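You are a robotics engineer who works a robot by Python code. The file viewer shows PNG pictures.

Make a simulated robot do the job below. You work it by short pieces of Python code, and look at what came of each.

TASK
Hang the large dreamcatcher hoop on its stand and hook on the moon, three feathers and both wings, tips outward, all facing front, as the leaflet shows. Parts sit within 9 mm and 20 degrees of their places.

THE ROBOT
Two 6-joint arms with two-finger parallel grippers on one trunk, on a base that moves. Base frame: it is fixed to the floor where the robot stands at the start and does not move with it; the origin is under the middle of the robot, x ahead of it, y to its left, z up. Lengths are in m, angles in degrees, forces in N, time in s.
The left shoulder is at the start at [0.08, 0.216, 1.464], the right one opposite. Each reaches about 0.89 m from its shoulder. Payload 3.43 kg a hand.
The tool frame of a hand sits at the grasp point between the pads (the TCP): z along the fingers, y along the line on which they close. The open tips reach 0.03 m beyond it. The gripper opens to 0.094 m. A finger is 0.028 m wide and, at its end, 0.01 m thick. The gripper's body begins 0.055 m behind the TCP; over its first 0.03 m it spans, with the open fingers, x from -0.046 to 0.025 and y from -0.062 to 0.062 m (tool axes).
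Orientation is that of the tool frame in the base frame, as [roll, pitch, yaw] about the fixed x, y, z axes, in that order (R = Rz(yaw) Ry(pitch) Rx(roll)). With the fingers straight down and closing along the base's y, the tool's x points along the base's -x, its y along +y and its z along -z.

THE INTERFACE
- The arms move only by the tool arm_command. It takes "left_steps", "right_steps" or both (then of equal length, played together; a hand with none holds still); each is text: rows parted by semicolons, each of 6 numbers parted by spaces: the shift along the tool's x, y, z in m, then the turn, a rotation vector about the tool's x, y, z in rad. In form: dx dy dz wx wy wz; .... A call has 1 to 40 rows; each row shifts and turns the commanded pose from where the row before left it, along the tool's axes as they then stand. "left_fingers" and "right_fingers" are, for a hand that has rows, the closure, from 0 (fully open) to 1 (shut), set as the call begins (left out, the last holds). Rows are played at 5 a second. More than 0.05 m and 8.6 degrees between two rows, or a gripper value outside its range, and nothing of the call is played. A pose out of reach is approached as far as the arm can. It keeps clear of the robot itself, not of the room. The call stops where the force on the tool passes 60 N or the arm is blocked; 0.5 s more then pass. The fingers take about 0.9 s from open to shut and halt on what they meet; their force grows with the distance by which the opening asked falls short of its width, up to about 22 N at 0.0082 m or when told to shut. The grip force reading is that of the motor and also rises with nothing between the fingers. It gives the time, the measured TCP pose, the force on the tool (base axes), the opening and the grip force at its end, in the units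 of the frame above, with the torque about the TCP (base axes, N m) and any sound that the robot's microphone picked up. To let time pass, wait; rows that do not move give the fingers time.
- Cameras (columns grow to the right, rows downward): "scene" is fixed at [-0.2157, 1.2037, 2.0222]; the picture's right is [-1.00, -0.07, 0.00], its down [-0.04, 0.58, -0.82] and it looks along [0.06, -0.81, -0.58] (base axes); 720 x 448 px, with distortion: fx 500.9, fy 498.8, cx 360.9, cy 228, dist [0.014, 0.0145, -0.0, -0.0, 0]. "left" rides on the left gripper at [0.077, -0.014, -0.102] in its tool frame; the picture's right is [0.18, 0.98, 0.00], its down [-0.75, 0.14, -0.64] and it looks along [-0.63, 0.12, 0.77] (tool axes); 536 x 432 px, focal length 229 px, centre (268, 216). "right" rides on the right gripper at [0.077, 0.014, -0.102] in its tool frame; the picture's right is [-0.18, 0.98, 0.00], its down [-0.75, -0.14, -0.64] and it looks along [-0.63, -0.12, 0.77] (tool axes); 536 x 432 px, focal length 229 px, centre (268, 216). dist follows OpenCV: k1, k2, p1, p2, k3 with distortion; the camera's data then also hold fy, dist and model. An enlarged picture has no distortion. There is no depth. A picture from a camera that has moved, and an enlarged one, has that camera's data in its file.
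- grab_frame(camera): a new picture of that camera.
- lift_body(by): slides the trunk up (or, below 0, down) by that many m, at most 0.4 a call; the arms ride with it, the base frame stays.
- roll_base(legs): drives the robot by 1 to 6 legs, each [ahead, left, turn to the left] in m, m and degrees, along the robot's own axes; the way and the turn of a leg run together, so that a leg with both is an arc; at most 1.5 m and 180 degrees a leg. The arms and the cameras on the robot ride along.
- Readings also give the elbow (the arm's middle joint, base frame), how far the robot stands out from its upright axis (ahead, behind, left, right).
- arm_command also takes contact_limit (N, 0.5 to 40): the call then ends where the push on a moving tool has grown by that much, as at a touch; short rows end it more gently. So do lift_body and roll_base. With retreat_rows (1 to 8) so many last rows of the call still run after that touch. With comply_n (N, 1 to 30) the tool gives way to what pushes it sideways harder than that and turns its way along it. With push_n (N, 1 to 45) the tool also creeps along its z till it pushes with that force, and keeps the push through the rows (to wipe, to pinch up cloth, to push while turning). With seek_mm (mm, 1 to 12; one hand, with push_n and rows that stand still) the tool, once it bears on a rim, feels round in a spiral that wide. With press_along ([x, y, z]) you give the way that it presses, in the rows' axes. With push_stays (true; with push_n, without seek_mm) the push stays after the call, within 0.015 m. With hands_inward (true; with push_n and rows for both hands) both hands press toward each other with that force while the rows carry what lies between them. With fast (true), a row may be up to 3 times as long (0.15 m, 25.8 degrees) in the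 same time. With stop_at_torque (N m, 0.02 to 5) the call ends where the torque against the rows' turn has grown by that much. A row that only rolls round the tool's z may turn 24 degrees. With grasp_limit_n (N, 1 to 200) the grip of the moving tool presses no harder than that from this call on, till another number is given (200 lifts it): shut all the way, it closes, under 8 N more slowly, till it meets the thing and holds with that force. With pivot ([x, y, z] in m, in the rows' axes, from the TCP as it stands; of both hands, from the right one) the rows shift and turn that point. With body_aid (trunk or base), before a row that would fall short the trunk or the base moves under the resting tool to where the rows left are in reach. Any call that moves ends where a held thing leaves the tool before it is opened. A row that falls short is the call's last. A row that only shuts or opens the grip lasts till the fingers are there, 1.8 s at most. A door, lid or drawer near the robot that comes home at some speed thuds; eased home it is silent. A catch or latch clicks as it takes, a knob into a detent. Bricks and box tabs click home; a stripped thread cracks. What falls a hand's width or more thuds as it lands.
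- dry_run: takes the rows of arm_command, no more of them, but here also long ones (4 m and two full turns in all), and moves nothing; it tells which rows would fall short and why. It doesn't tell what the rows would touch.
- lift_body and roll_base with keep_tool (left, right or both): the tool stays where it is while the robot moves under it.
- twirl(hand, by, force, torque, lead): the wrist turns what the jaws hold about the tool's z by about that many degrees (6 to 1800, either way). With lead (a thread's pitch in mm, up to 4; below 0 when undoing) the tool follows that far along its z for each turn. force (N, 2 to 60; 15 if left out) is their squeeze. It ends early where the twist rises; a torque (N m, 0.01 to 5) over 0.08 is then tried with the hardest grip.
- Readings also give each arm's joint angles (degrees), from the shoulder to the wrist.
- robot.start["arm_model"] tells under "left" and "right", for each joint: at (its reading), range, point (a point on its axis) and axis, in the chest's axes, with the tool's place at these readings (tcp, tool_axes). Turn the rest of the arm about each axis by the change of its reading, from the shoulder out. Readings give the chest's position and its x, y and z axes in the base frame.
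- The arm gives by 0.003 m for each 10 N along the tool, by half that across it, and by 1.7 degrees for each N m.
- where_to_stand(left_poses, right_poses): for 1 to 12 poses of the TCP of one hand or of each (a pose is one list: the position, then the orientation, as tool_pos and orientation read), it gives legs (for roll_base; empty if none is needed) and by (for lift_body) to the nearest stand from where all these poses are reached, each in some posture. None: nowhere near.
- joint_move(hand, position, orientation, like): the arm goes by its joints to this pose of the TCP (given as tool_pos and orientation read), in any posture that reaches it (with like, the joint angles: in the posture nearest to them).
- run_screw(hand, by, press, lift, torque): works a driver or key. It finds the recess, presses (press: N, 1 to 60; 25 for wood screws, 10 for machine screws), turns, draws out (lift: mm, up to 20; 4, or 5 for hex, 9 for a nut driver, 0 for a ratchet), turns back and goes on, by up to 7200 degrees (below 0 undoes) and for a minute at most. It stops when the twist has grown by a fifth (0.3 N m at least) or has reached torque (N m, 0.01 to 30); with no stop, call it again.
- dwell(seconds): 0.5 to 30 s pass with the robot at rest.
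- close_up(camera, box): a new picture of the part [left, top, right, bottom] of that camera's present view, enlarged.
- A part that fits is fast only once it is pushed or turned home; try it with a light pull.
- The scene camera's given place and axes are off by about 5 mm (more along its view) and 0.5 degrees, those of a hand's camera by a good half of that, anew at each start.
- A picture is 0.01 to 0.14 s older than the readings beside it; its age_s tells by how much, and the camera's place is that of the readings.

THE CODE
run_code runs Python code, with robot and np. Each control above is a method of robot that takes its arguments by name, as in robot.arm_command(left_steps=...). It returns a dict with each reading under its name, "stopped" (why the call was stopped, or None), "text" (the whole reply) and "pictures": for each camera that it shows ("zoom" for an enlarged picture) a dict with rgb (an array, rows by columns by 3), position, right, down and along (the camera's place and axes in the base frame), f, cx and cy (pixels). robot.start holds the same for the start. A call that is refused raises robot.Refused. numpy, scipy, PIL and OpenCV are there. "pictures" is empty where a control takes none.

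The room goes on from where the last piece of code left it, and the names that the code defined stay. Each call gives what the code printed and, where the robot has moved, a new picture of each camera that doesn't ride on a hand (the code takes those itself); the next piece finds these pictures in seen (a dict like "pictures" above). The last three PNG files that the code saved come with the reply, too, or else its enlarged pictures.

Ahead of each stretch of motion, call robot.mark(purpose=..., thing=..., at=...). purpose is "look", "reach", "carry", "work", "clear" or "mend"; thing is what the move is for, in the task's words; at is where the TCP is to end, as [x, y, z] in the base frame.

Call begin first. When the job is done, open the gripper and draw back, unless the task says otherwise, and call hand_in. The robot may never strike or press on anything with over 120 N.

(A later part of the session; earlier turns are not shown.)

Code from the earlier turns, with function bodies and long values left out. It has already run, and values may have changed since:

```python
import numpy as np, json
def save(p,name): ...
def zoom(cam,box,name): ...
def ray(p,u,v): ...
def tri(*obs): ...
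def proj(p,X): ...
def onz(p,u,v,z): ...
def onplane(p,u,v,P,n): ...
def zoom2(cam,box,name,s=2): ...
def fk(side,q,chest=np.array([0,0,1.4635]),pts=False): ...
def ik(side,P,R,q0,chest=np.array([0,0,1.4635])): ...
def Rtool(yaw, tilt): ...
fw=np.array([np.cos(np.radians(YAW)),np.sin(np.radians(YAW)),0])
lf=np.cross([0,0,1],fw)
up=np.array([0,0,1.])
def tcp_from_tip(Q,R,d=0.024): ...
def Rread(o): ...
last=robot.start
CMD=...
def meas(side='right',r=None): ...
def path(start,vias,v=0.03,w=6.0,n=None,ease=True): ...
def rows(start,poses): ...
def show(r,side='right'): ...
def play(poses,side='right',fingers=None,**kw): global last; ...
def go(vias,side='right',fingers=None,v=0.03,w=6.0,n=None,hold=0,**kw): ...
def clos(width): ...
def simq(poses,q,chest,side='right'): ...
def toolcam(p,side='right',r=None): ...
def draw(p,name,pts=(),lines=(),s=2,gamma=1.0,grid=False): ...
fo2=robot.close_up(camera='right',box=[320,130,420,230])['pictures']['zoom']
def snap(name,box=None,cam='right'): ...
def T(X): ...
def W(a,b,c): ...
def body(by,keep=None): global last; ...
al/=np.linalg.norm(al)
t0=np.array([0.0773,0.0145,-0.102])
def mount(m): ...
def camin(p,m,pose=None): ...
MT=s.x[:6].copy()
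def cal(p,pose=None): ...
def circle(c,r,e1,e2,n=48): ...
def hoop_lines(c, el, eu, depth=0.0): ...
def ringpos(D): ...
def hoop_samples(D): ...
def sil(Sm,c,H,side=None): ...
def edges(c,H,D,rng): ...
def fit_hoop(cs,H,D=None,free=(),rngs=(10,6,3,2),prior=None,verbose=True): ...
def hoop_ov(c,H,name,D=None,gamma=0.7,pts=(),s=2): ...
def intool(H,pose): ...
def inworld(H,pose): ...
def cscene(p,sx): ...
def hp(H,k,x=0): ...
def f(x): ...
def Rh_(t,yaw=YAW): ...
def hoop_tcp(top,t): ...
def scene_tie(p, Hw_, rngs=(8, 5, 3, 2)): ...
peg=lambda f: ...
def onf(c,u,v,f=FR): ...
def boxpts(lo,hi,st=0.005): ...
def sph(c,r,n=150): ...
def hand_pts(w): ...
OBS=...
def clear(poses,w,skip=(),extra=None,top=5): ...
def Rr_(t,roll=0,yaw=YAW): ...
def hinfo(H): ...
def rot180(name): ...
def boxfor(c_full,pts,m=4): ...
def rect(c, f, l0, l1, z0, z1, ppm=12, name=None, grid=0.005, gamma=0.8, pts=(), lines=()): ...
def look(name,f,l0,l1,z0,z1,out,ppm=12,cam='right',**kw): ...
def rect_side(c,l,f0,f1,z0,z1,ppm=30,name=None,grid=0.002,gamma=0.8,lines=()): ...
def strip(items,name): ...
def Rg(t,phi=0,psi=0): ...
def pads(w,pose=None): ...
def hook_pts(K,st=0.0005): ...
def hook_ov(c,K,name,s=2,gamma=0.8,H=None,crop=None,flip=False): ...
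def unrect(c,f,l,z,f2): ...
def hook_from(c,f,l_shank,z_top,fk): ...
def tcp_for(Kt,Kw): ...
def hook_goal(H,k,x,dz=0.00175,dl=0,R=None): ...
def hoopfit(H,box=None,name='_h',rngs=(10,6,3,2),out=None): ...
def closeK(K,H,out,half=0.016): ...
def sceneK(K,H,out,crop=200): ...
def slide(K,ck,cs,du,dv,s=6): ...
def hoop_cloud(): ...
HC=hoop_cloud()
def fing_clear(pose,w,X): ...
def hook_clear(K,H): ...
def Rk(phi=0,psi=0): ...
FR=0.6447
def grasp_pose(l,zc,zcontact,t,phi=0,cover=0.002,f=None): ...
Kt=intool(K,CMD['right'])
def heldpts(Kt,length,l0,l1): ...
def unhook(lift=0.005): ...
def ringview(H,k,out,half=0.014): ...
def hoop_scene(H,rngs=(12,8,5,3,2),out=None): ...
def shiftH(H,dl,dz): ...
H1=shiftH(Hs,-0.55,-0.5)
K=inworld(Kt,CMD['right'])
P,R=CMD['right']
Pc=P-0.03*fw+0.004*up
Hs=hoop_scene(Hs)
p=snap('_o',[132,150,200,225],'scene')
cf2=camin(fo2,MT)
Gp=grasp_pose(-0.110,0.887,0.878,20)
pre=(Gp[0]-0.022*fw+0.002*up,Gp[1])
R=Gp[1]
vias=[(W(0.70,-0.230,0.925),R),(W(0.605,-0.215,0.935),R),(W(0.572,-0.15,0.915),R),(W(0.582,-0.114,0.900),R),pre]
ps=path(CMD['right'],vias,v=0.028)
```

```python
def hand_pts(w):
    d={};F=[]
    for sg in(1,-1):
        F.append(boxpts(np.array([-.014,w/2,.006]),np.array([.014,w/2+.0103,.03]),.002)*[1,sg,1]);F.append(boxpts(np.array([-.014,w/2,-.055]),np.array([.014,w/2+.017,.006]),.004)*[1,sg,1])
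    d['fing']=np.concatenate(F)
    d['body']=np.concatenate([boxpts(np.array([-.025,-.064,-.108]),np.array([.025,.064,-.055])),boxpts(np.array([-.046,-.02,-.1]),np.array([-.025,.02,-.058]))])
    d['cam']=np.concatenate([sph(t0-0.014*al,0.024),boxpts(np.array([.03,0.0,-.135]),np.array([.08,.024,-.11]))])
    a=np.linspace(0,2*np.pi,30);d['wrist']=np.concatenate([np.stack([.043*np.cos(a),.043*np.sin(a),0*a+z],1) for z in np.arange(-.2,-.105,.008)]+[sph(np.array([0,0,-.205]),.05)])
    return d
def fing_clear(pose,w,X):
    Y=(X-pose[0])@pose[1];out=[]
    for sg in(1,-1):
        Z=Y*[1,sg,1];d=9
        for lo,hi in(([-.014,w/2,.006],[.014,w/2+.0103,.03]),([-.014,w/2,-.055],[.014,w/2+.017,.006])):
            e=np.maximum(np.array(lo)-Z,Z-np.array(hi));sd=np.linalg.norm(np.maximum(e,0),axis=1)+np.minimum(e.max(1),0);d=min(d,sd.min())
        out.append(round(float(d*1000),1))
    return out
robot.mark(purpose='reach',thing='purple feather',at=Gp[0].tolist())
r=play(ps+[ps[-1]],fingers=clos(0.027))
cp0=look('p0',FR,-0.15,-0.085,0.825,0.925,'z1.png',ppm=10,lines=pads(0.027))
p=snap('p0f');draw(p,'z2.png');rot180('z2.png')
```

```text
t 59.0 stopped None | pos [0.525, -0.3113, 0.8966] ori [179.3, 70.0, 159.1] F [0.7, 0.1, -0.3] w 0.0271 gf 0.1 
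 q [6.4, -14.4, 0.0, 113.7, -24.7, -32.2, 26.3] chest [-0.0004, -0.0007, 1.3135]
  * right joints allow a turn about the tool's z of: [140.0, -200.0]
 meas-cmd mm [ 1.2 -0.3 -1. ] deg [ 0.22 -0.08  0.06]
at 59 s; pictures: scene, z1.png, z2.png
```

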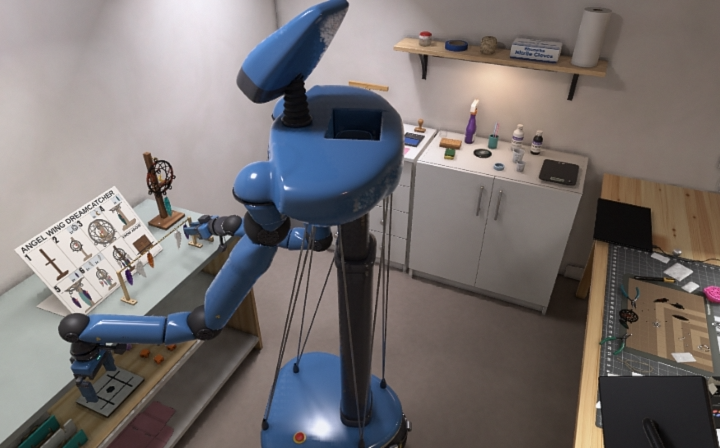

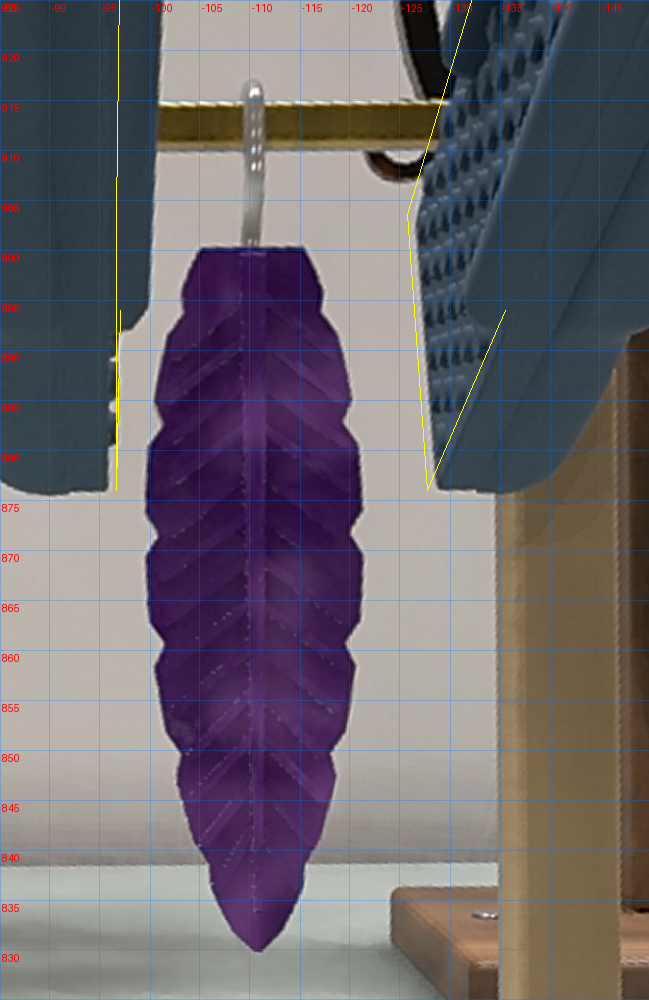

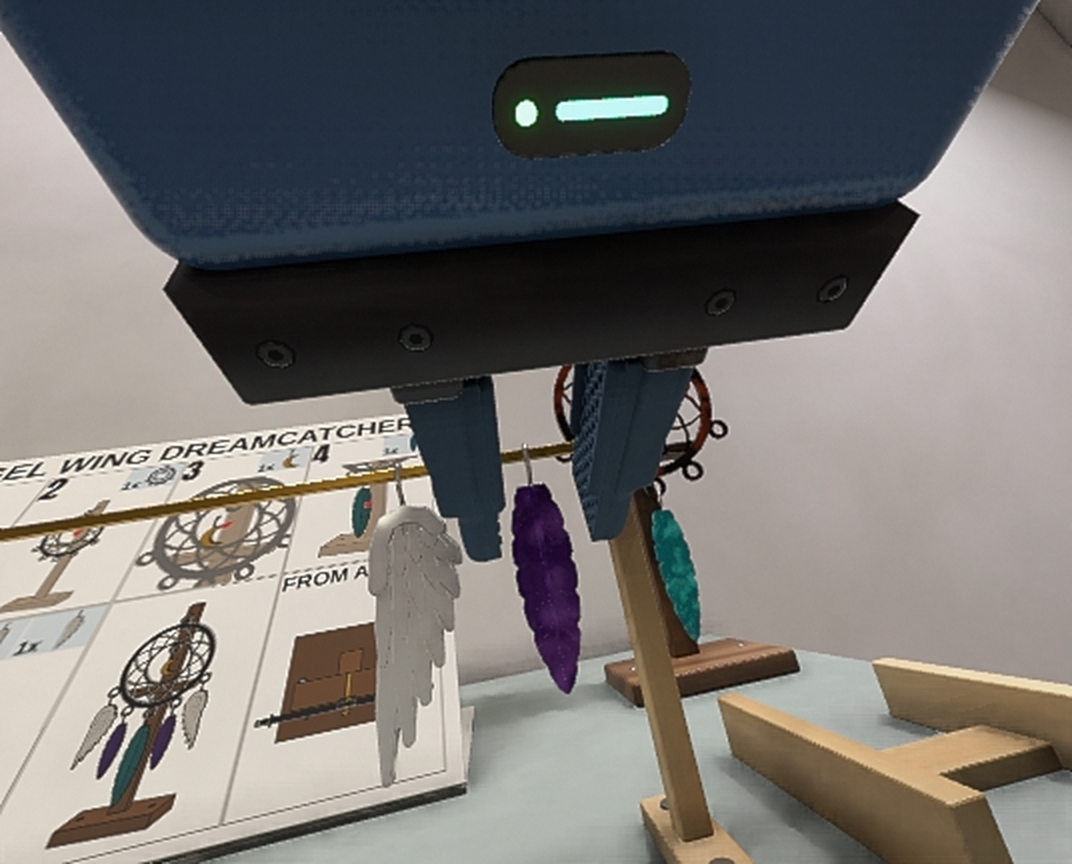

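```python
Gp=grasp_pose(-0.1099,0.8865,0.876,20)
r=go([Gp],v=0.007,hold=1,contact_limit=3)
if r['stopped'] is None:
    c_=look('p1',FR,-0.138,-0.083,0.855,0.922,'/tmp/t/c.bmp',ppm=12,lines=pads(0.027))
    r=play([Gp]*4,fingers=1.0,grasp_limit_n=10)
    cp2=look('p2',FR,-0.138,-0.083,0.855,0.922,'/tmp/t/b.bmp',ppm=12,lines=pads(r['right_gripper_width']))
    strip(['/tmp/t/c.bmp','/tmp/t/b.bmp'],'z1.png')
```

```text
t 60.5 stopped None | pos [0.5465, -0.3194, 0.8956] ori [179.2, 70.1, 158.9] F [0.3, -1.2, 0.7] w 0.0271 gf 0.0 
 q [7.6, -10.9, 0.0, 110.2, -22.8, -31.7, 24.3] chest [-0.0003, -0.0007, 1.3135]
  * right joints allow a turn about the tool's z of: [140.0, -190.0]
 meas-cmd mm [ 1.6 -0.7  0.7] deg [ 0.22 -0.19 -0.05]
t 62.3 stopped None | pos [0.5464, -0.3189, 0.8954] ori [179.3, 70.0, 159.0] F [0.6, 0.0, 0.0] w 0.021 gf 8.6 
 q [7.5, -10.9, 0.0, 110.2, -23.0, -31.8, 24.4] chest [-0.0003, -0.0007, 1.3135]
  * right joints allow a turn about the tool's z of: [140.0, -190.0]
 meas-cmd mm [ 1.5 -0.2  0.5] deg [ 0.22 -0.08 -0.04]
at 62 s; pictures: scene, z1.png
```

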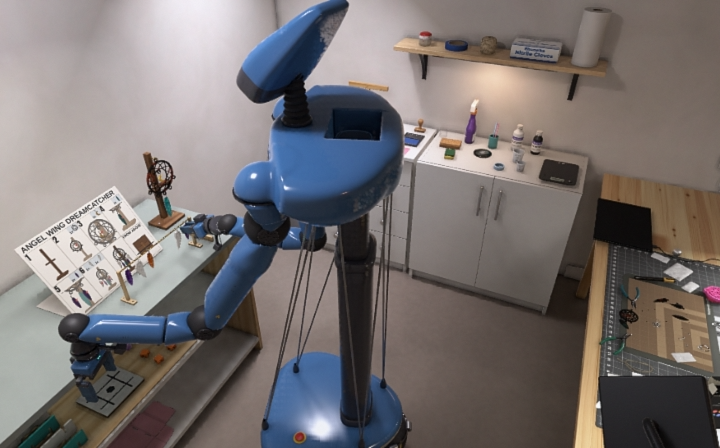

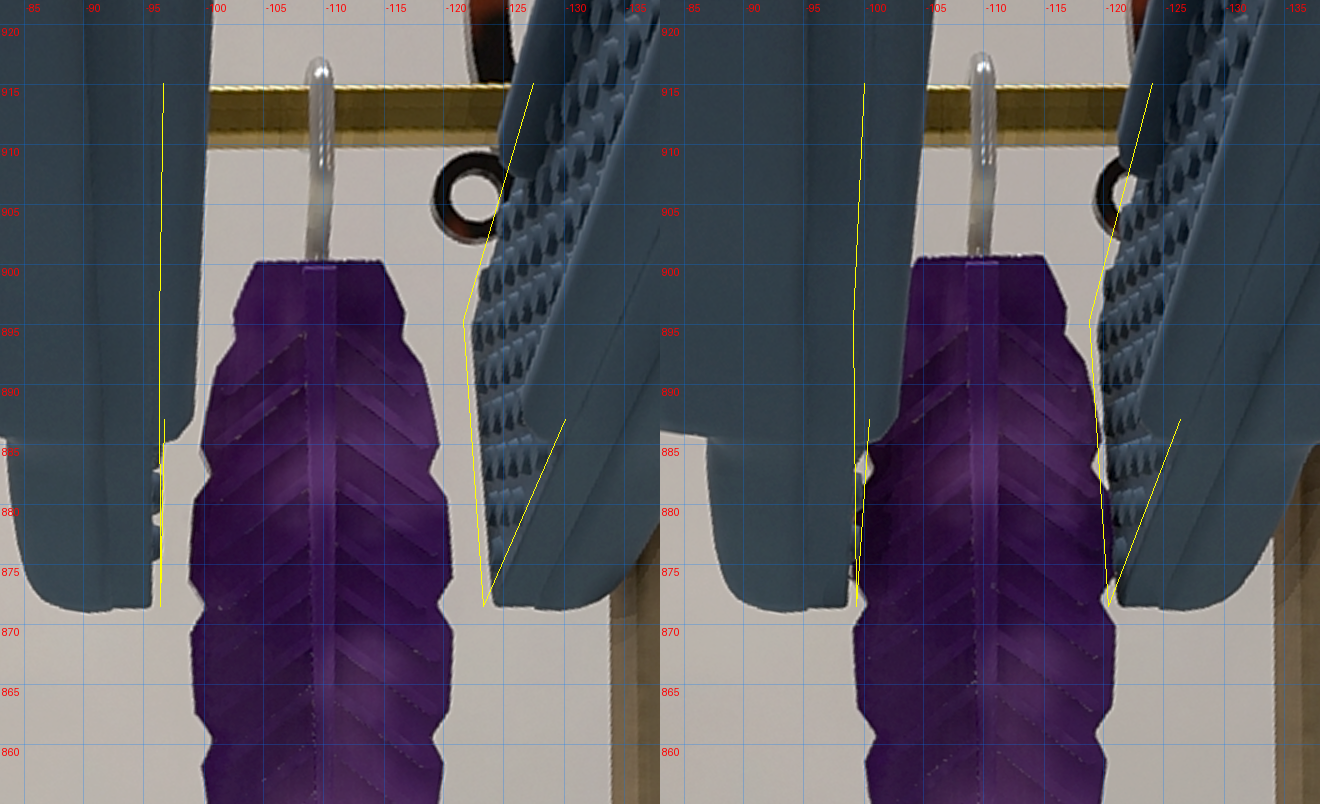

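```python
K=hook_from(cp2,FR,-0.10995,0.9177,FR);print(T(K[0]),'rail top',T(unrect(cp2,FR,-0.11,0.9147,FR-0.002)));Kt=intool(K,CMD['right'])
OBS.pop('p1');uh=unhook(0.0046);R=uh[-1][1]
end=tcp_for(Kt,hook_goal(Hs,'R1',-0.020,0.0014,R=Rk(-2)));print(T(end[0]))
vias=[(W(0.580,-0.118,0.906),R),(W(0.572,-0.175,0.922),R),(W(0.625,-0.243,0.93),R),(W(0.73,-0.263,0.922),end[1]),end]
ps=uh+path(uh[-1],vias,v=0.026);clear(ps[4:],0.021,extra=heldpts(Kt,0.07,-.011,.011),top=6);print(len(ps))
q=simq(ps[::3]+[ps[-1]],last['right_joint angles'],np.array(last['chest position']))
def slab(prof,K,t=0.004):
    # prof: list of (depth below body top mm, left edge mm, right edge mm) -> surface points
    pr=np.array(prof,float);d=np.arange(0,pr[-1,0],0.5);o=[]
    for x in np.linspace(-t/2,t/2,4):
        for j in(1,2):o.append(np.stack([0*d+x,np.interp(d,pr[:,0],pr[:,j])/1000,-0.0155-d/1000],1))
    return np.concatenate(o)@K[1].T+K[0]
TEAL=[(d,w,-w) for d,w in[(0,6.3),(6,8.7),(12,10.4),(21,12.1),(27,13.1),(52,13.2),(60,12),(75,9.3),(97,0)]]
PURP=[(d,w,-w) for d,w in[(0,5.3),(4,7),(9,8.5),(15,9.9),(20,10.5),(26,10.8),(36,10.6),(42,10),(53,7.8),(70,0)]]
tealpts=slab(TEAL,hook_goal(Hs,'C',0,-0.004))
for w in(0.021,0.0245):print(w,fing_clear(tcp_for(Kt,hook_goal(Hs,'R1',0,-0.0035,R=Rk(-2))),w,tealpts),fing_clear(tcp_for(Kt,hook_goal(Hs,'R1',0,0.0015,R=Rk(-2))),w,HC@Hs[1].T+Hs[0]))
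```

```text
[ 0.6447 -0.1094  0.9153] rail top [ 0.6427 -0.1098  0.9139]
[ 0.7983 -0.2643  0.9166]
clear: [(('fing', 'postR'), np.float64(2.3), 0), (('fing', 'rail'), np.float64(6.5), 0), (('fing', 'tealH'), np.float64(6.9), 18), (('fing', 'w1'), np.float64(8.1), 0), (('held', 'rail'), np.float64(11.4), 0), (('held', 'postR'), np.float64(14.4), 0)]
23
[ 0.545 -0.319  0.898] [  7. -11.   0. 111. -24. -32.  25.] 0.0
[ 0.54  -0.317  0.899] [  7. -12.   0. 112. -24. -33.  25.] 0.0
[ 0.517 -0.312  0.902] [  6. -15.   0. 115. -25. -33.  26.] 0.0
[ 0.479 -0.346  0.919] [ 16. -20.   0. 122.  -8. -32.   8.] 0.0
[ 0.491 -0.424  0.929] [ 31. -13.   0. 118.  18. -37. -18.] 0.0
[ 0.541 -0.475  0.927] [ 34.  -2.   0. 107.  21. -38. -23.] 0.0
[ 0.614 -0.509  0.92 ] [ 32.  10.   0.  91.  19. -33. -22.] 0.0
[ 0.654 -0.524  0.917] [ 31.  17.   0.  81.  19. -30. -22.] 0.0
[ 0.657 -0.525  0.917] [ 31.  18.   0.  80.  19. -30. -23.] 0.0
0.021 [4.5, 35.5] [6.6, 7.3]
0.0245 [2.8, 37.2] [5.7, 8.6]
at 62 s; pictures: none, as the robot has not moved
```

```python
vias=[(W(0.580,-0.113,0.906),R),(W(0.570,-0.175,0.922),R),(W(0.625,-0.245,0.93),R),(W(0.73,-0.263,0.922),end[1]),end]
ps=uh+path(uh[-1],vias,v=0.026)
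robot.mark(purpose='carry',thing='purple feather',at=tcp_for(Kt,hook_goal(Hs,'R1',0,-0.0035,R=Rk(-2)))[0].tolist())
r=play(ps+[ps[-1]])
Hs=hoop_scene(Hs);cr=ringview(Hs,'R1','z1.png')
K=inworld(Kt,CMD['right']);ck=closeK(K,Hs,'z2.png')
```

```text
t 67.2 stopped None | pos [0.658, -0.5256, 0.9158] ori [-174.9, 70.0, 164.4] F [-0.5, -0.4, -0.2] w 0.021 gf 8.0 
 q [31.2, 17.6, 0.0, 80.3, 19.5, -29.5, -22.5] chest [-0.0002, -0.0008, 1.3135]
  * right joints allow a turn about the tool's z of: [190.0, -150.0]
 meas-cmd mm [ 1.  -0.8 -0.8] deg [ 0.22 -0.16 -0.09]
n 372 inl 335 med 0.23
slid 1.5
hoop [ 0.8411 -0.2279  1.0049] rot(fw,lf,up) [ 0.04 -0.03  0.22] top [ 0.8411 -0.2279  1.0826]
at 67 s; pictures: scene, z1.png, z2.png
```

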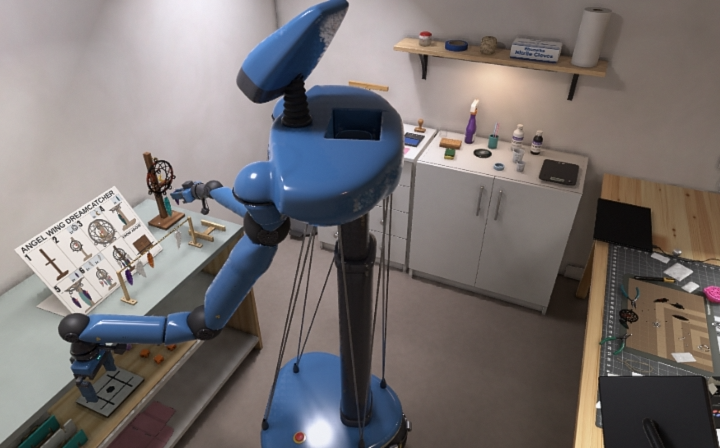

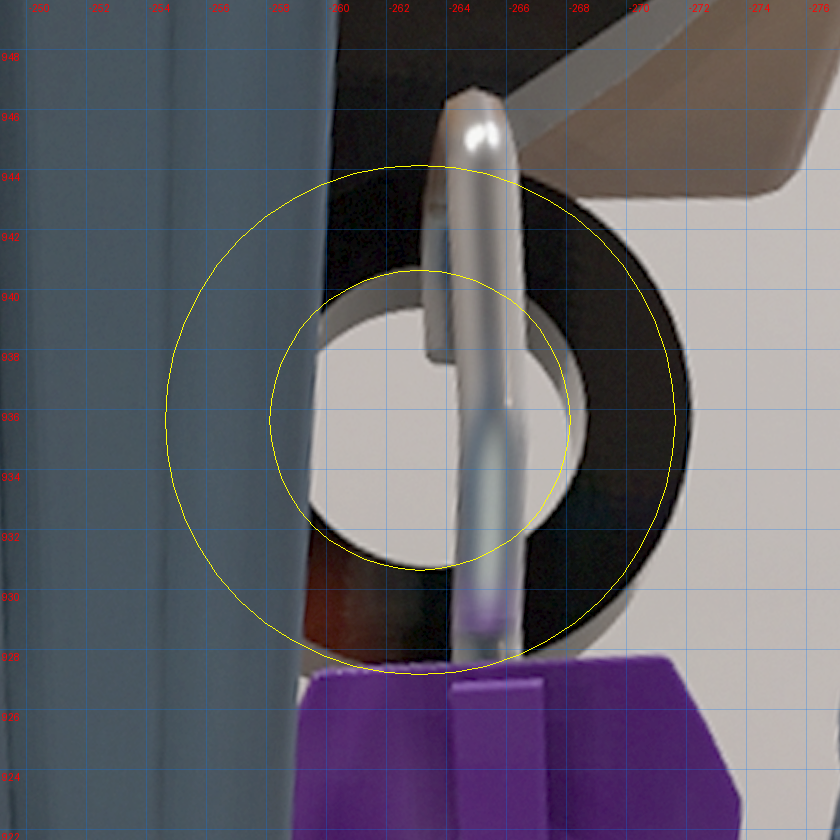

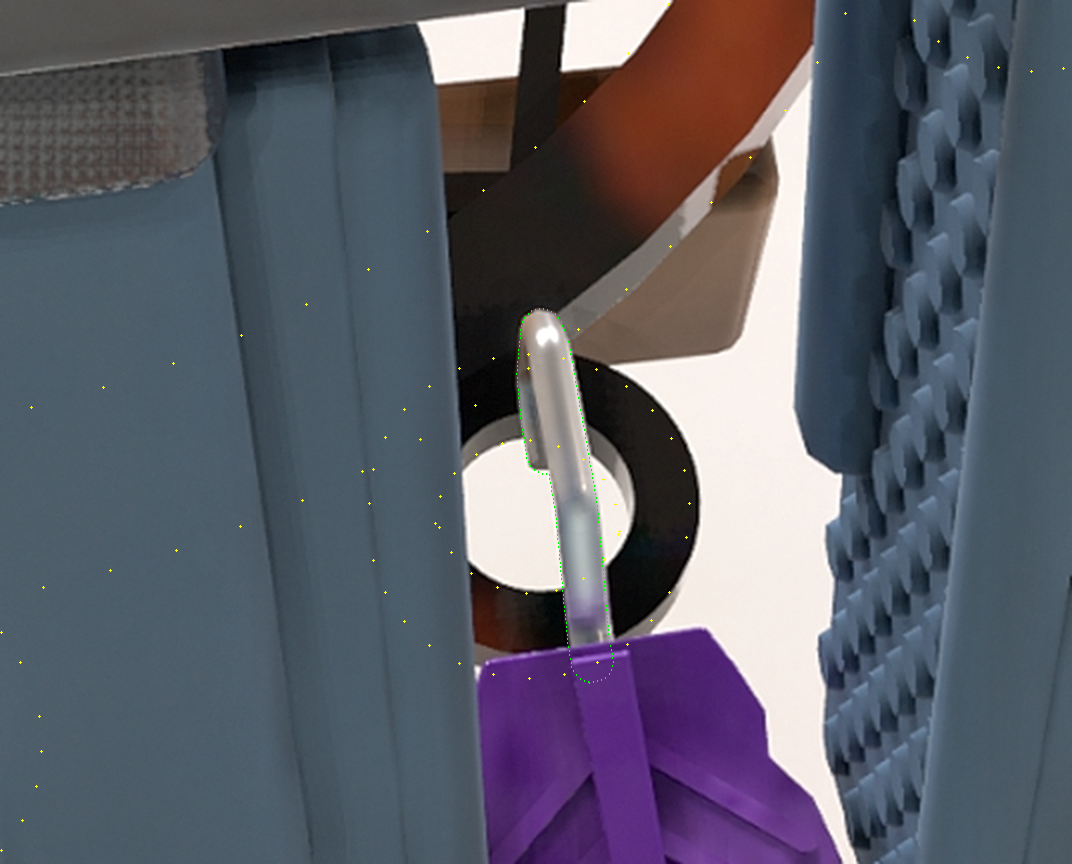

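```python
H1=shiftH(Hs,-0.55,0.1)
print('hook rel ring mm',T(K[0]-hp(H1,'R1'))*1000)
cs=sceneK(K,H1,'z1.png')
```

```text
hook rel ring mm [-19.9712   0.5361   1.2808]
tie [-0.38 -0.25  0.31] 360 328
at 67 s; pictures: z1.png
```

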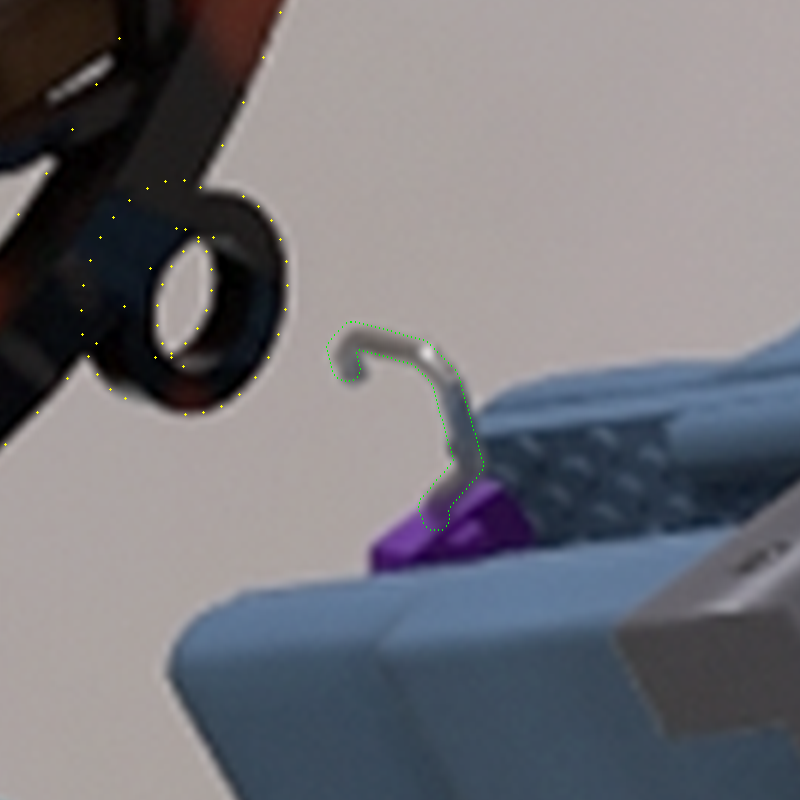

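```python
K=slide(K,ck,cs,5,4);Kt=intool(K,CMD['right'])
def insert(H,k,Rk_):
    vias=[tcp_for(Kt,hook_goal(H,k,x,0.0013,R=Rk_)) for x in(-0.012,-0.0008)]
    return go(vias,v=0.005,w=2,hold=1,contact_limit=3)
def check(H,k,out='z1.png'):
    ringview(H,k,'/tmp/t/c.bmp');K=inworld(Kt,CMD['right']);cs=sceneK(K,H,'/tmp/t/b.bmp');strip(['/tmp/t/c.bmp','/tmp/t/b.bmp'],out)
r=insert(H1,'R1',Rk(-2));Hs=hoop_scene(Hs);check(H1,'R1')
```

```text
slide mm -0.51 g [-10.122   -7.3002] res px [-0.1869  0.2591]
t 68.9 stopped None | pos [0.6765, -0.532, 0.9175] ori [-174.9, 70.0, 164.4] F [-0.3, -0.2, -0.1] w 0.021 gf 8.1 
 q [30.8, 21.0, 0.0, 75.4, 19.7, -27.9, -22.8] chest [-0.0004, -0.0007, 1.3135]
  * right joints allow a turn about the tool's z of: [190.0, -150.0]
 meas-cmd mm [1.3 0.2 0.7] deg [ 0.22 -0.16 -0.09]
n 373 inl 332 med 0.24
slid 1.5
hoop [ 0.8411 -0.2279  1.0049] rot(fw,lf,up) [ 0.03 -0.05  0.22] top [ 0.8411 -0.2279  1.0826]
tie [-0.39 -0.28  0.35] 354 333
at 69 s; pictures: scene, z1.png
```

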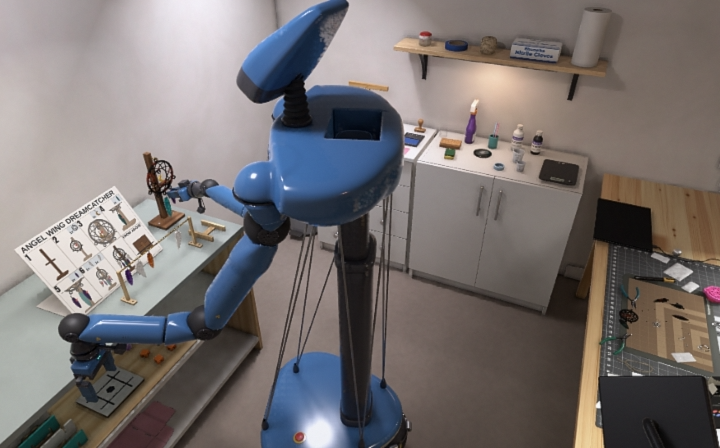

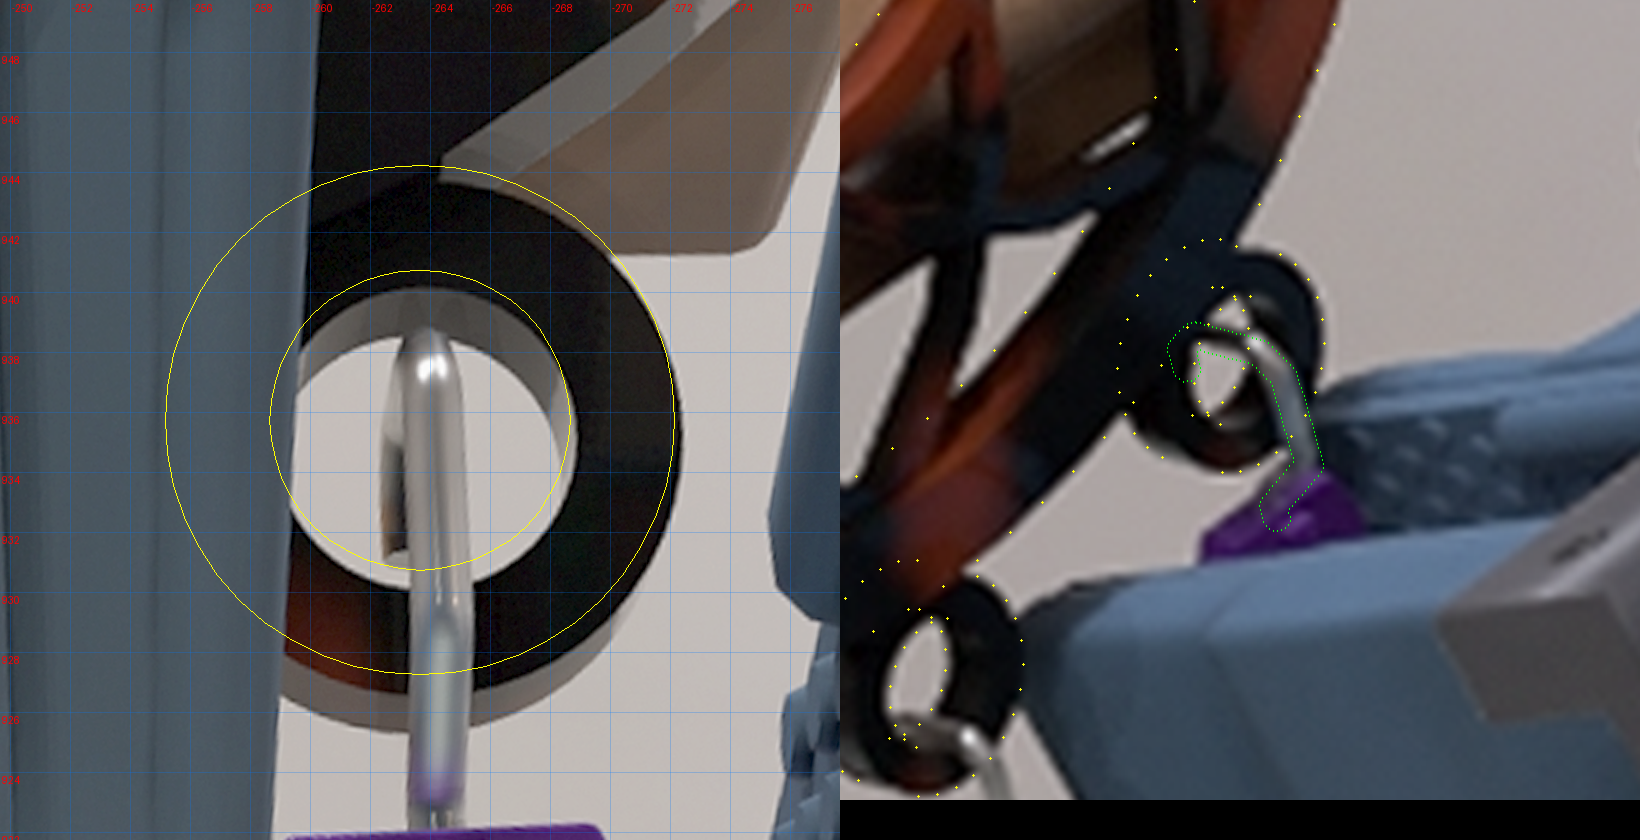

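```python
H1=shiftH(H1,-0.2,-0.55)
r=go([tcp_for(Kt,hook_goal(H1,'R1',0.0,-0.0037,R=Rk(-2)))],n=2,hold=1)
P,R=CMD['right'];Pc=P-0.03*fw+0.003*up+0.002*lf
robot.mark(purpose='clear',thing='purple feather',at=Pc.tolist())
r=play([CMD['right']]*3,fingers=clos(0.026))
Hs=hoop_scene(Hs)
c_=look('_f',0.841,-0.30,-0.205,0.85,0.955,'z1.png',ppm=8,grid=0.01)
p=snap('_o',[140,170,190,215],'scene');draw(p,'z2.png')
```

```text
t 69.7 stopped None | pos [0.6773, -0.5334, 0.9104] ori [-174.9, 70.0, 164.3] F [-0.7, -0.6, 0.3] w 0.021 gf 8.5 
 q [30.7, 21.1, 0.0, 74.1, 20.4, -26.9, -23.5] chest [-0.0002, -0.0008, 1.3135]
  * right joints allow a turn about the tool's z of: [190.0, -150.0]
 meas-cmd mm [ 1.4 -0.7 -0.9] deg [ 0.22 -0.16 -0.19]
t 71.1 stopped None | pos [0.6771, -0.5335, 0.9103] ori [-174.9, 70.0, 164.4] F [-0.4, 0.7, 0.0] w 0.0276 gf 0.0 
 q [30.8, 21.1, 0.0, 74.1, 20.4, -26.9, -23.6] chest [-0.0002, -0.0007, 1.3135]
  * right joints allow a turn about the tool's z of: [190.0, -150.0]
 meas-cmd mm [ 1.2 -0.8 -1. ] deg [ 0.22 -0.16 -0.09]
n 372 inl 340 med 0.24
slid 0.7
hoop [ 0.8412 -0.2272  1.0048] rot(fw,lf,up) [ 0.52 -0.08  0.19] top [ 0.8411 -0.2279  1.0825]
at 71 s; pictures: scene, z1.png, z2.png
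```

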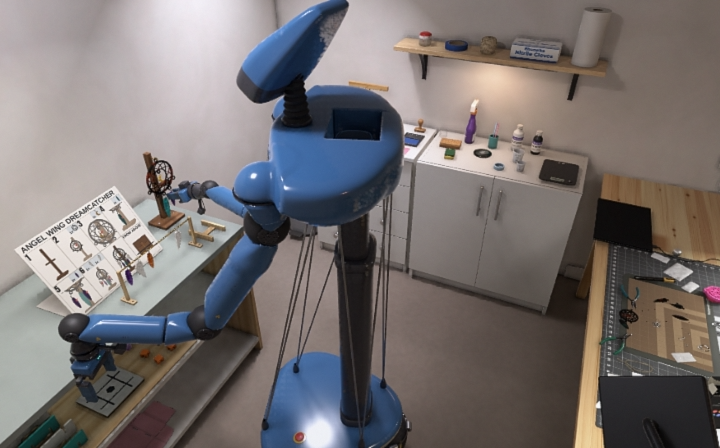

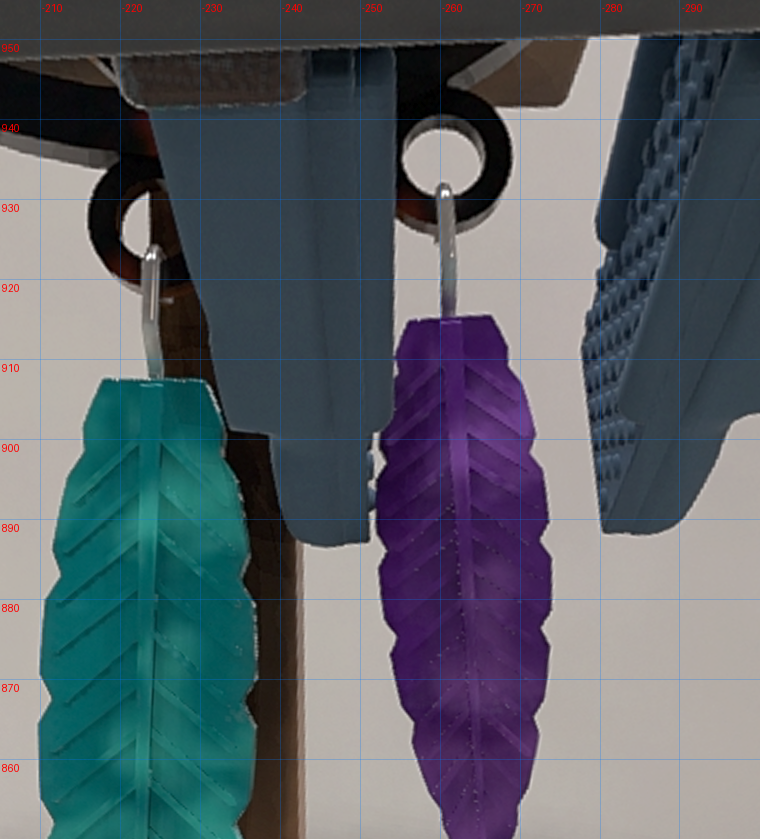

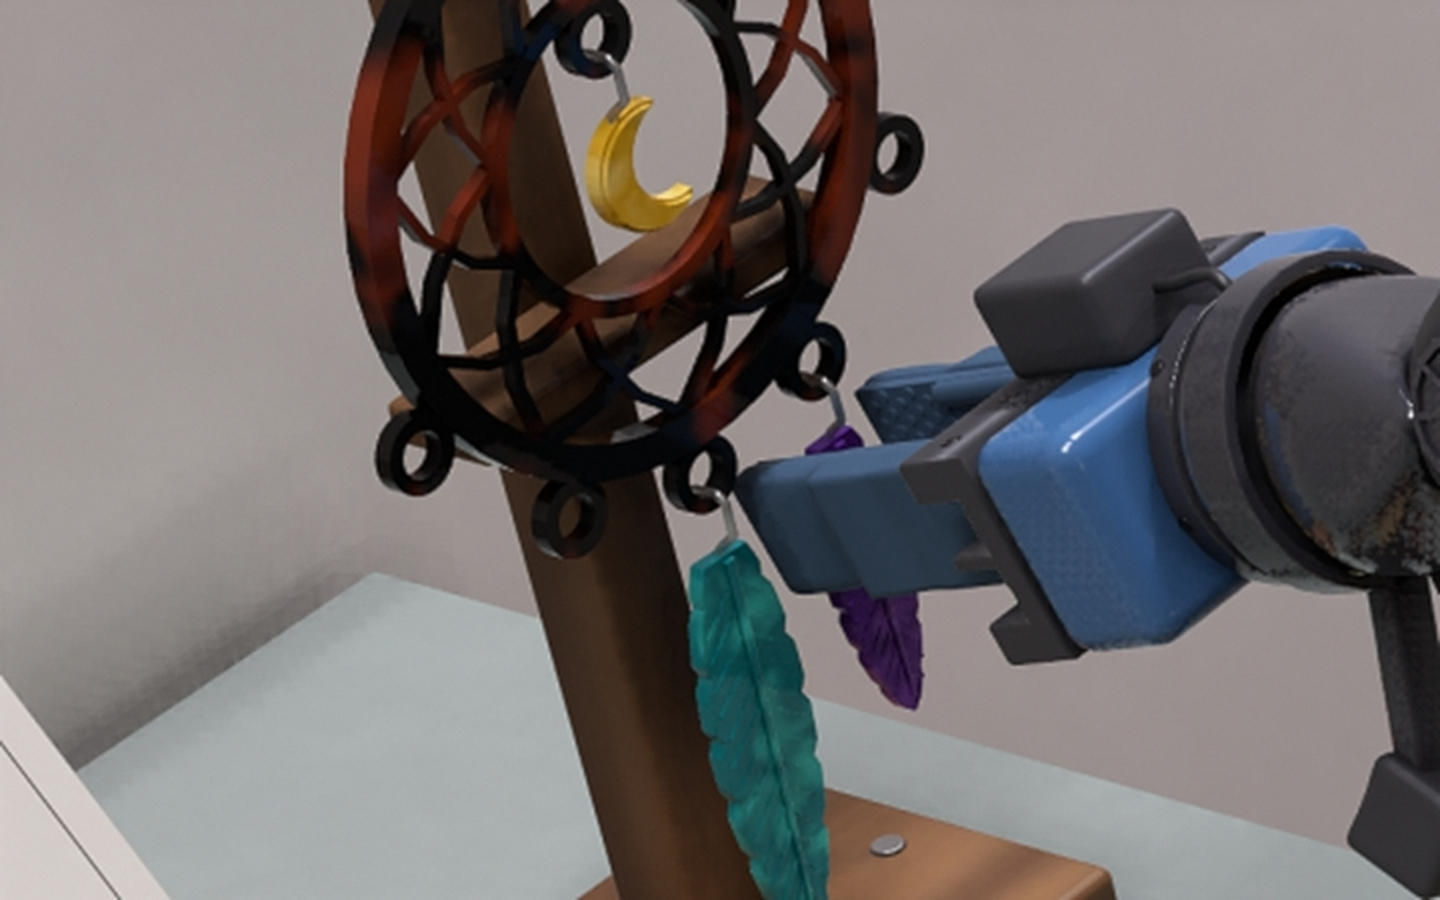

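```python
r=go([(P-0.010*fw+0.001*up+0.0018*lf,R),(Pc,R)],v=0.009)
Hs=hoop_scene(Hs)
c_=look('_f',0.841,-0.30,-0.195,0.80,0.96,'z1.png',ppm=6,grid=0.01)
Gp=grasp_pose(0.1853,0.8865,0.876,20);pre=(Gp[0]-0.022*fw+0.002*up,Gp[1]);R=Gp[1]
OBS['tealH']=([0.838,-0.275,0.808],[0.845,-0.210,0.93])
vias=[(W(0.705,-0.235,0.96),R),(W(0.615,-0.11,0.975),R),(W(0.575,0.08,0.935),R),(W(0.580,0.170,0.903),R),pre]
ps=path(CMD['right'],vias,v=0.034);clear(ps,0.028);print(len(ps))
q=simq(ps[::3]+[ps[-1],Gp],last['right_joint angles'],np.array(last['chest position']))
print(robot.dry_run(right_steps=rows(CMD['right'],ps+[Gp]))['text'])
```

```text
t 72.9 stopped None | pos [0.6487, -0.5199, 0.9142] ori [-174.9, 69.9, 164.4] F [0.8, 0.5, -0.1] w 0.0256 gf 0.0 
 q [31.2, 16.0, 0.0, 82.3, 19.2, -30.0, -22.1] chest [-0.0002, -0.0007, 1.3135]
  * right joints allow a turn about the tool's z of: [190.0, -150.0]
 meas-cmd mm [ 0.2  0.5 -0.1] deg [ 0.24 -0.06 -0.09]
n 366 inl 333 med 0.24
slid 1.0
hoop [ 0.8412 -0.2254  1.0049] rot(fw,lf,up) [ 1.78 -0.09  0.22] top [ 0.8411 -0.2279  1.0825]
clear: [(('fing', 'p2'), np.float64(6.4), 21), (('fing', 'postL'), np.float64(7.2), 21), (('fing', 'w2'), np.float64(11.0), 21), (('fing', 'rail'), np.float64(13.2), 21), (('fing', 'tealH'), np.float64(19.3), 0)]
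22
[ 0.646 -0.519  0.916] [ 31.  15.   0.  83.  19. -30. -22.] 0.0
[ 0.608 -0.496  0.943] [ 31.   9.   0.  97.  17. -38. -18.] 0.0
[ 0.561 -0.425  0.967] [ 25.  -2.   0. 114.   7. -43.  -7.] 0.0
[ 0.539 -0.319  0.975] [  7. -10.   0. 124. -17. -46.  17.] 0.0
[ 0.548 -0.216  0.961] [-13.  -8.   0. 119. -41. -53.  40.] 0.0
[ 0.569 -0.117  0.933] [-28.  -0.   0. 106. -55. -60.  57.] 0.0
[ 0.601 -0.043  0.904] [-35.  10.   0.  89. -62. -62.  68.] 0.0
[ 0.627 -0.034  0.897] [-34.  14.   0.  82. -63. -59.  70.] 0.0
[ 0.627 -0.034  0.897] [-34.  14.   0.  82. -63. -59.  70.] 0.0
[ 0.647 -0.042  0.895] [-32.  16.   0.  78. -62. -57.  70.] 0.0
every row is in reach
at 73 s; pictures: scene, z1.png
```

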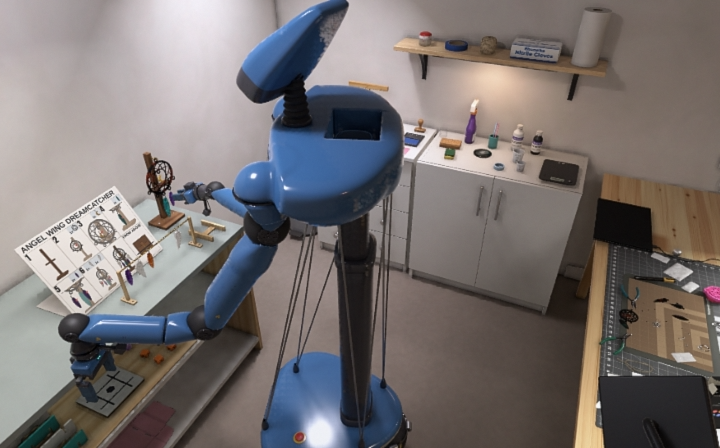

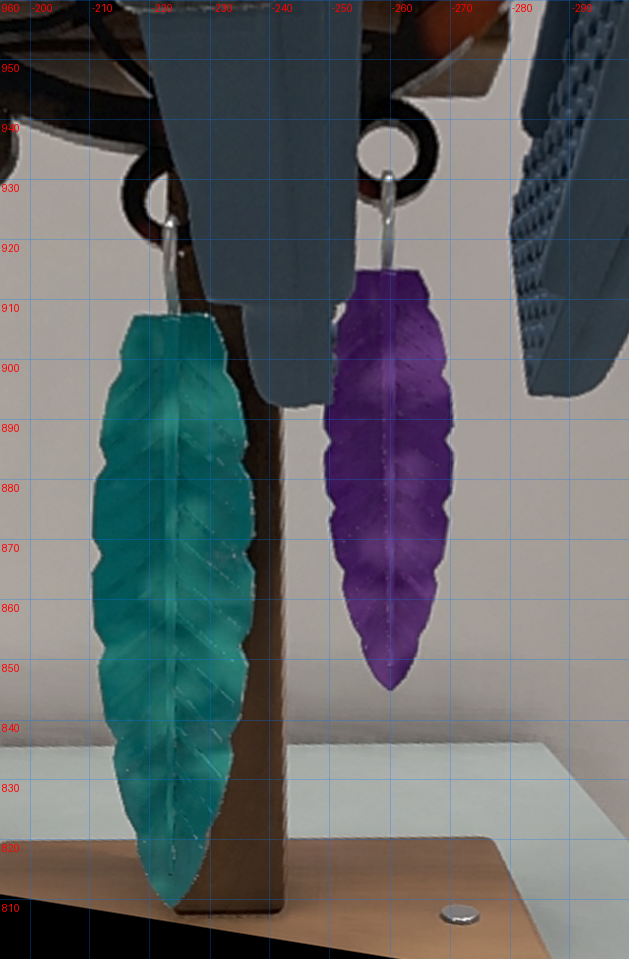

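```python
robot.mark(purpose='reach',thing='purple feather',at=Gp[0].tolist())
r=play(ps+[ps[-1]],fingers=clos(0.030))
cq0=look('q0',FR,0.11,0.228,0.81,0.925,'z1.png',ppm=9,lines=pads(0.030))
```

```text
t 77.9 stopped None | pos [0.6255, -0.0344, 0.8976] ori [179.9, 70.2, 159.4] F [0.5, 0.0, -0.9] w 0.0293 gf 0.0 
 q [-34.2, 13.8, 0.0, 82.0, -62.8, -59.7, 70.3] chest [-0.0004, -0.0007, 1.3135]
  * right joints allow a turn about the tool's z of: [100.0, -240.0]
 meas-cmd mm [-1.2 -0.2  0.7] deg [-0.04 -0.2  -0.21]
at 78 s; pictures: scene, z1.png
```

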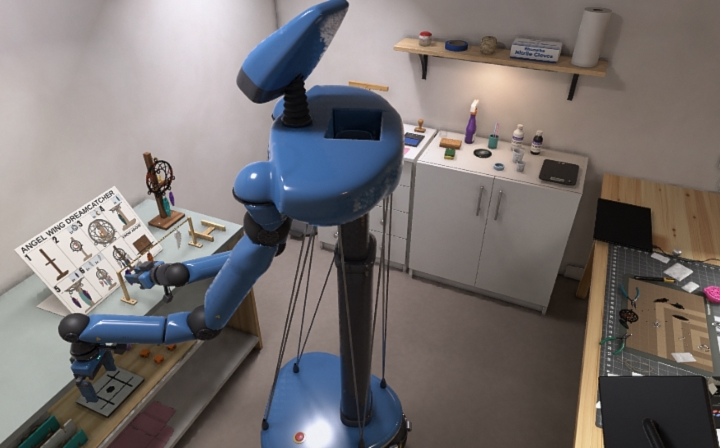

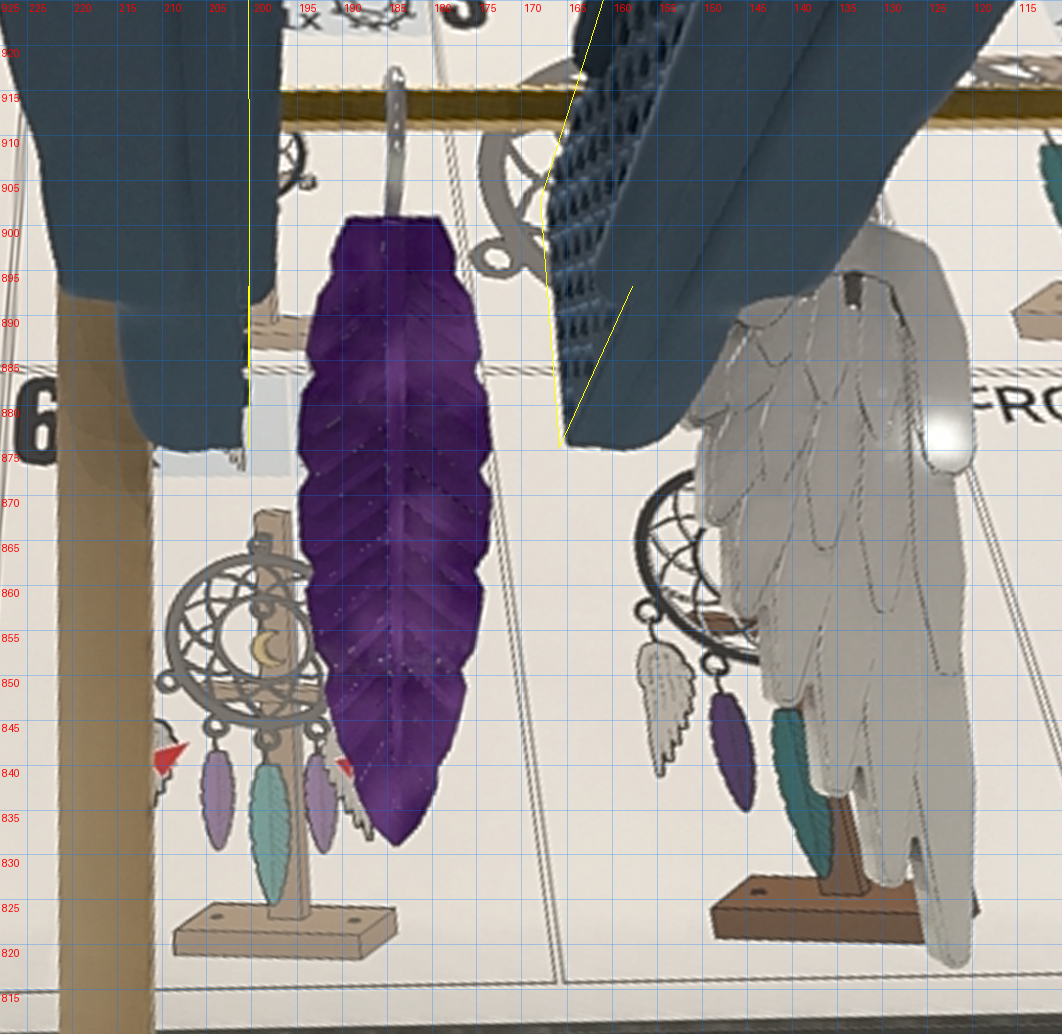

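```python
F2=0.6452
Gp=grasp_pose(0.1840,0.8873,0.8768,20,f=F2)
r=go([Gp],v=0.007,hold=1,contact_limit=3)
if r['stopped'] is None:
    c_=look('q1',F2,0.156,0.211,0.855,0.922,'/tmp/t/c.bmp',ppm=12,lines=pads(0.030))
    r=play([Gp]*4,fingers=1.0,grasp_limit_n=10)
    cq2=look('q2',F2,0.156,0.211,0.855,0.922,'/tmp/t/b.bmp',ppm=12,lines=pads(r['right_gripper_width']))
    strip(['/tmp/t/c.bmp','/tmp/t/b.bmp'],'z1.png')
```

```text
t 79.4 stopped None | pos [0.6487, -0.0437, 0.8961] ori [179.9, 70.1, 159.6] F [0.4, 1.0, -0.2] w 0.0293 gf 0.1 
 q [-31.8, 16.1, 0.0, 78.7, -62.5, -57.0, 70.0] chest [-0.0002, -0.0005, 1.3135]
  * right joints allow a turn about the tool's z of: [100.0, -240.0]
 meas-cmd mm [ 1.4 -0.4  0.4] deg [-0.   -0.11 -0.01]
t 81.4 stopped None | pos [0.6483, -0.0435, 0.8963] ori [-180.0, 70.1, 159.5] F [0.1, 0.2, 1.3] w 0.0209 gf 10.8 
 q [-31.8, 16.1, 0.0, 78.7, -62.6, -57.0, 70.1] chest [-0.0005, -0.0006, 1.3135]
  * right joints allow a turn about the tool's z of: [100.0, -240.0]
 meas-cmd mm [ 1.  -0.2  0.6] deg [-0.03 -0.09 -0.2 ]
at 81 s; pictures: scene, z1.png
```

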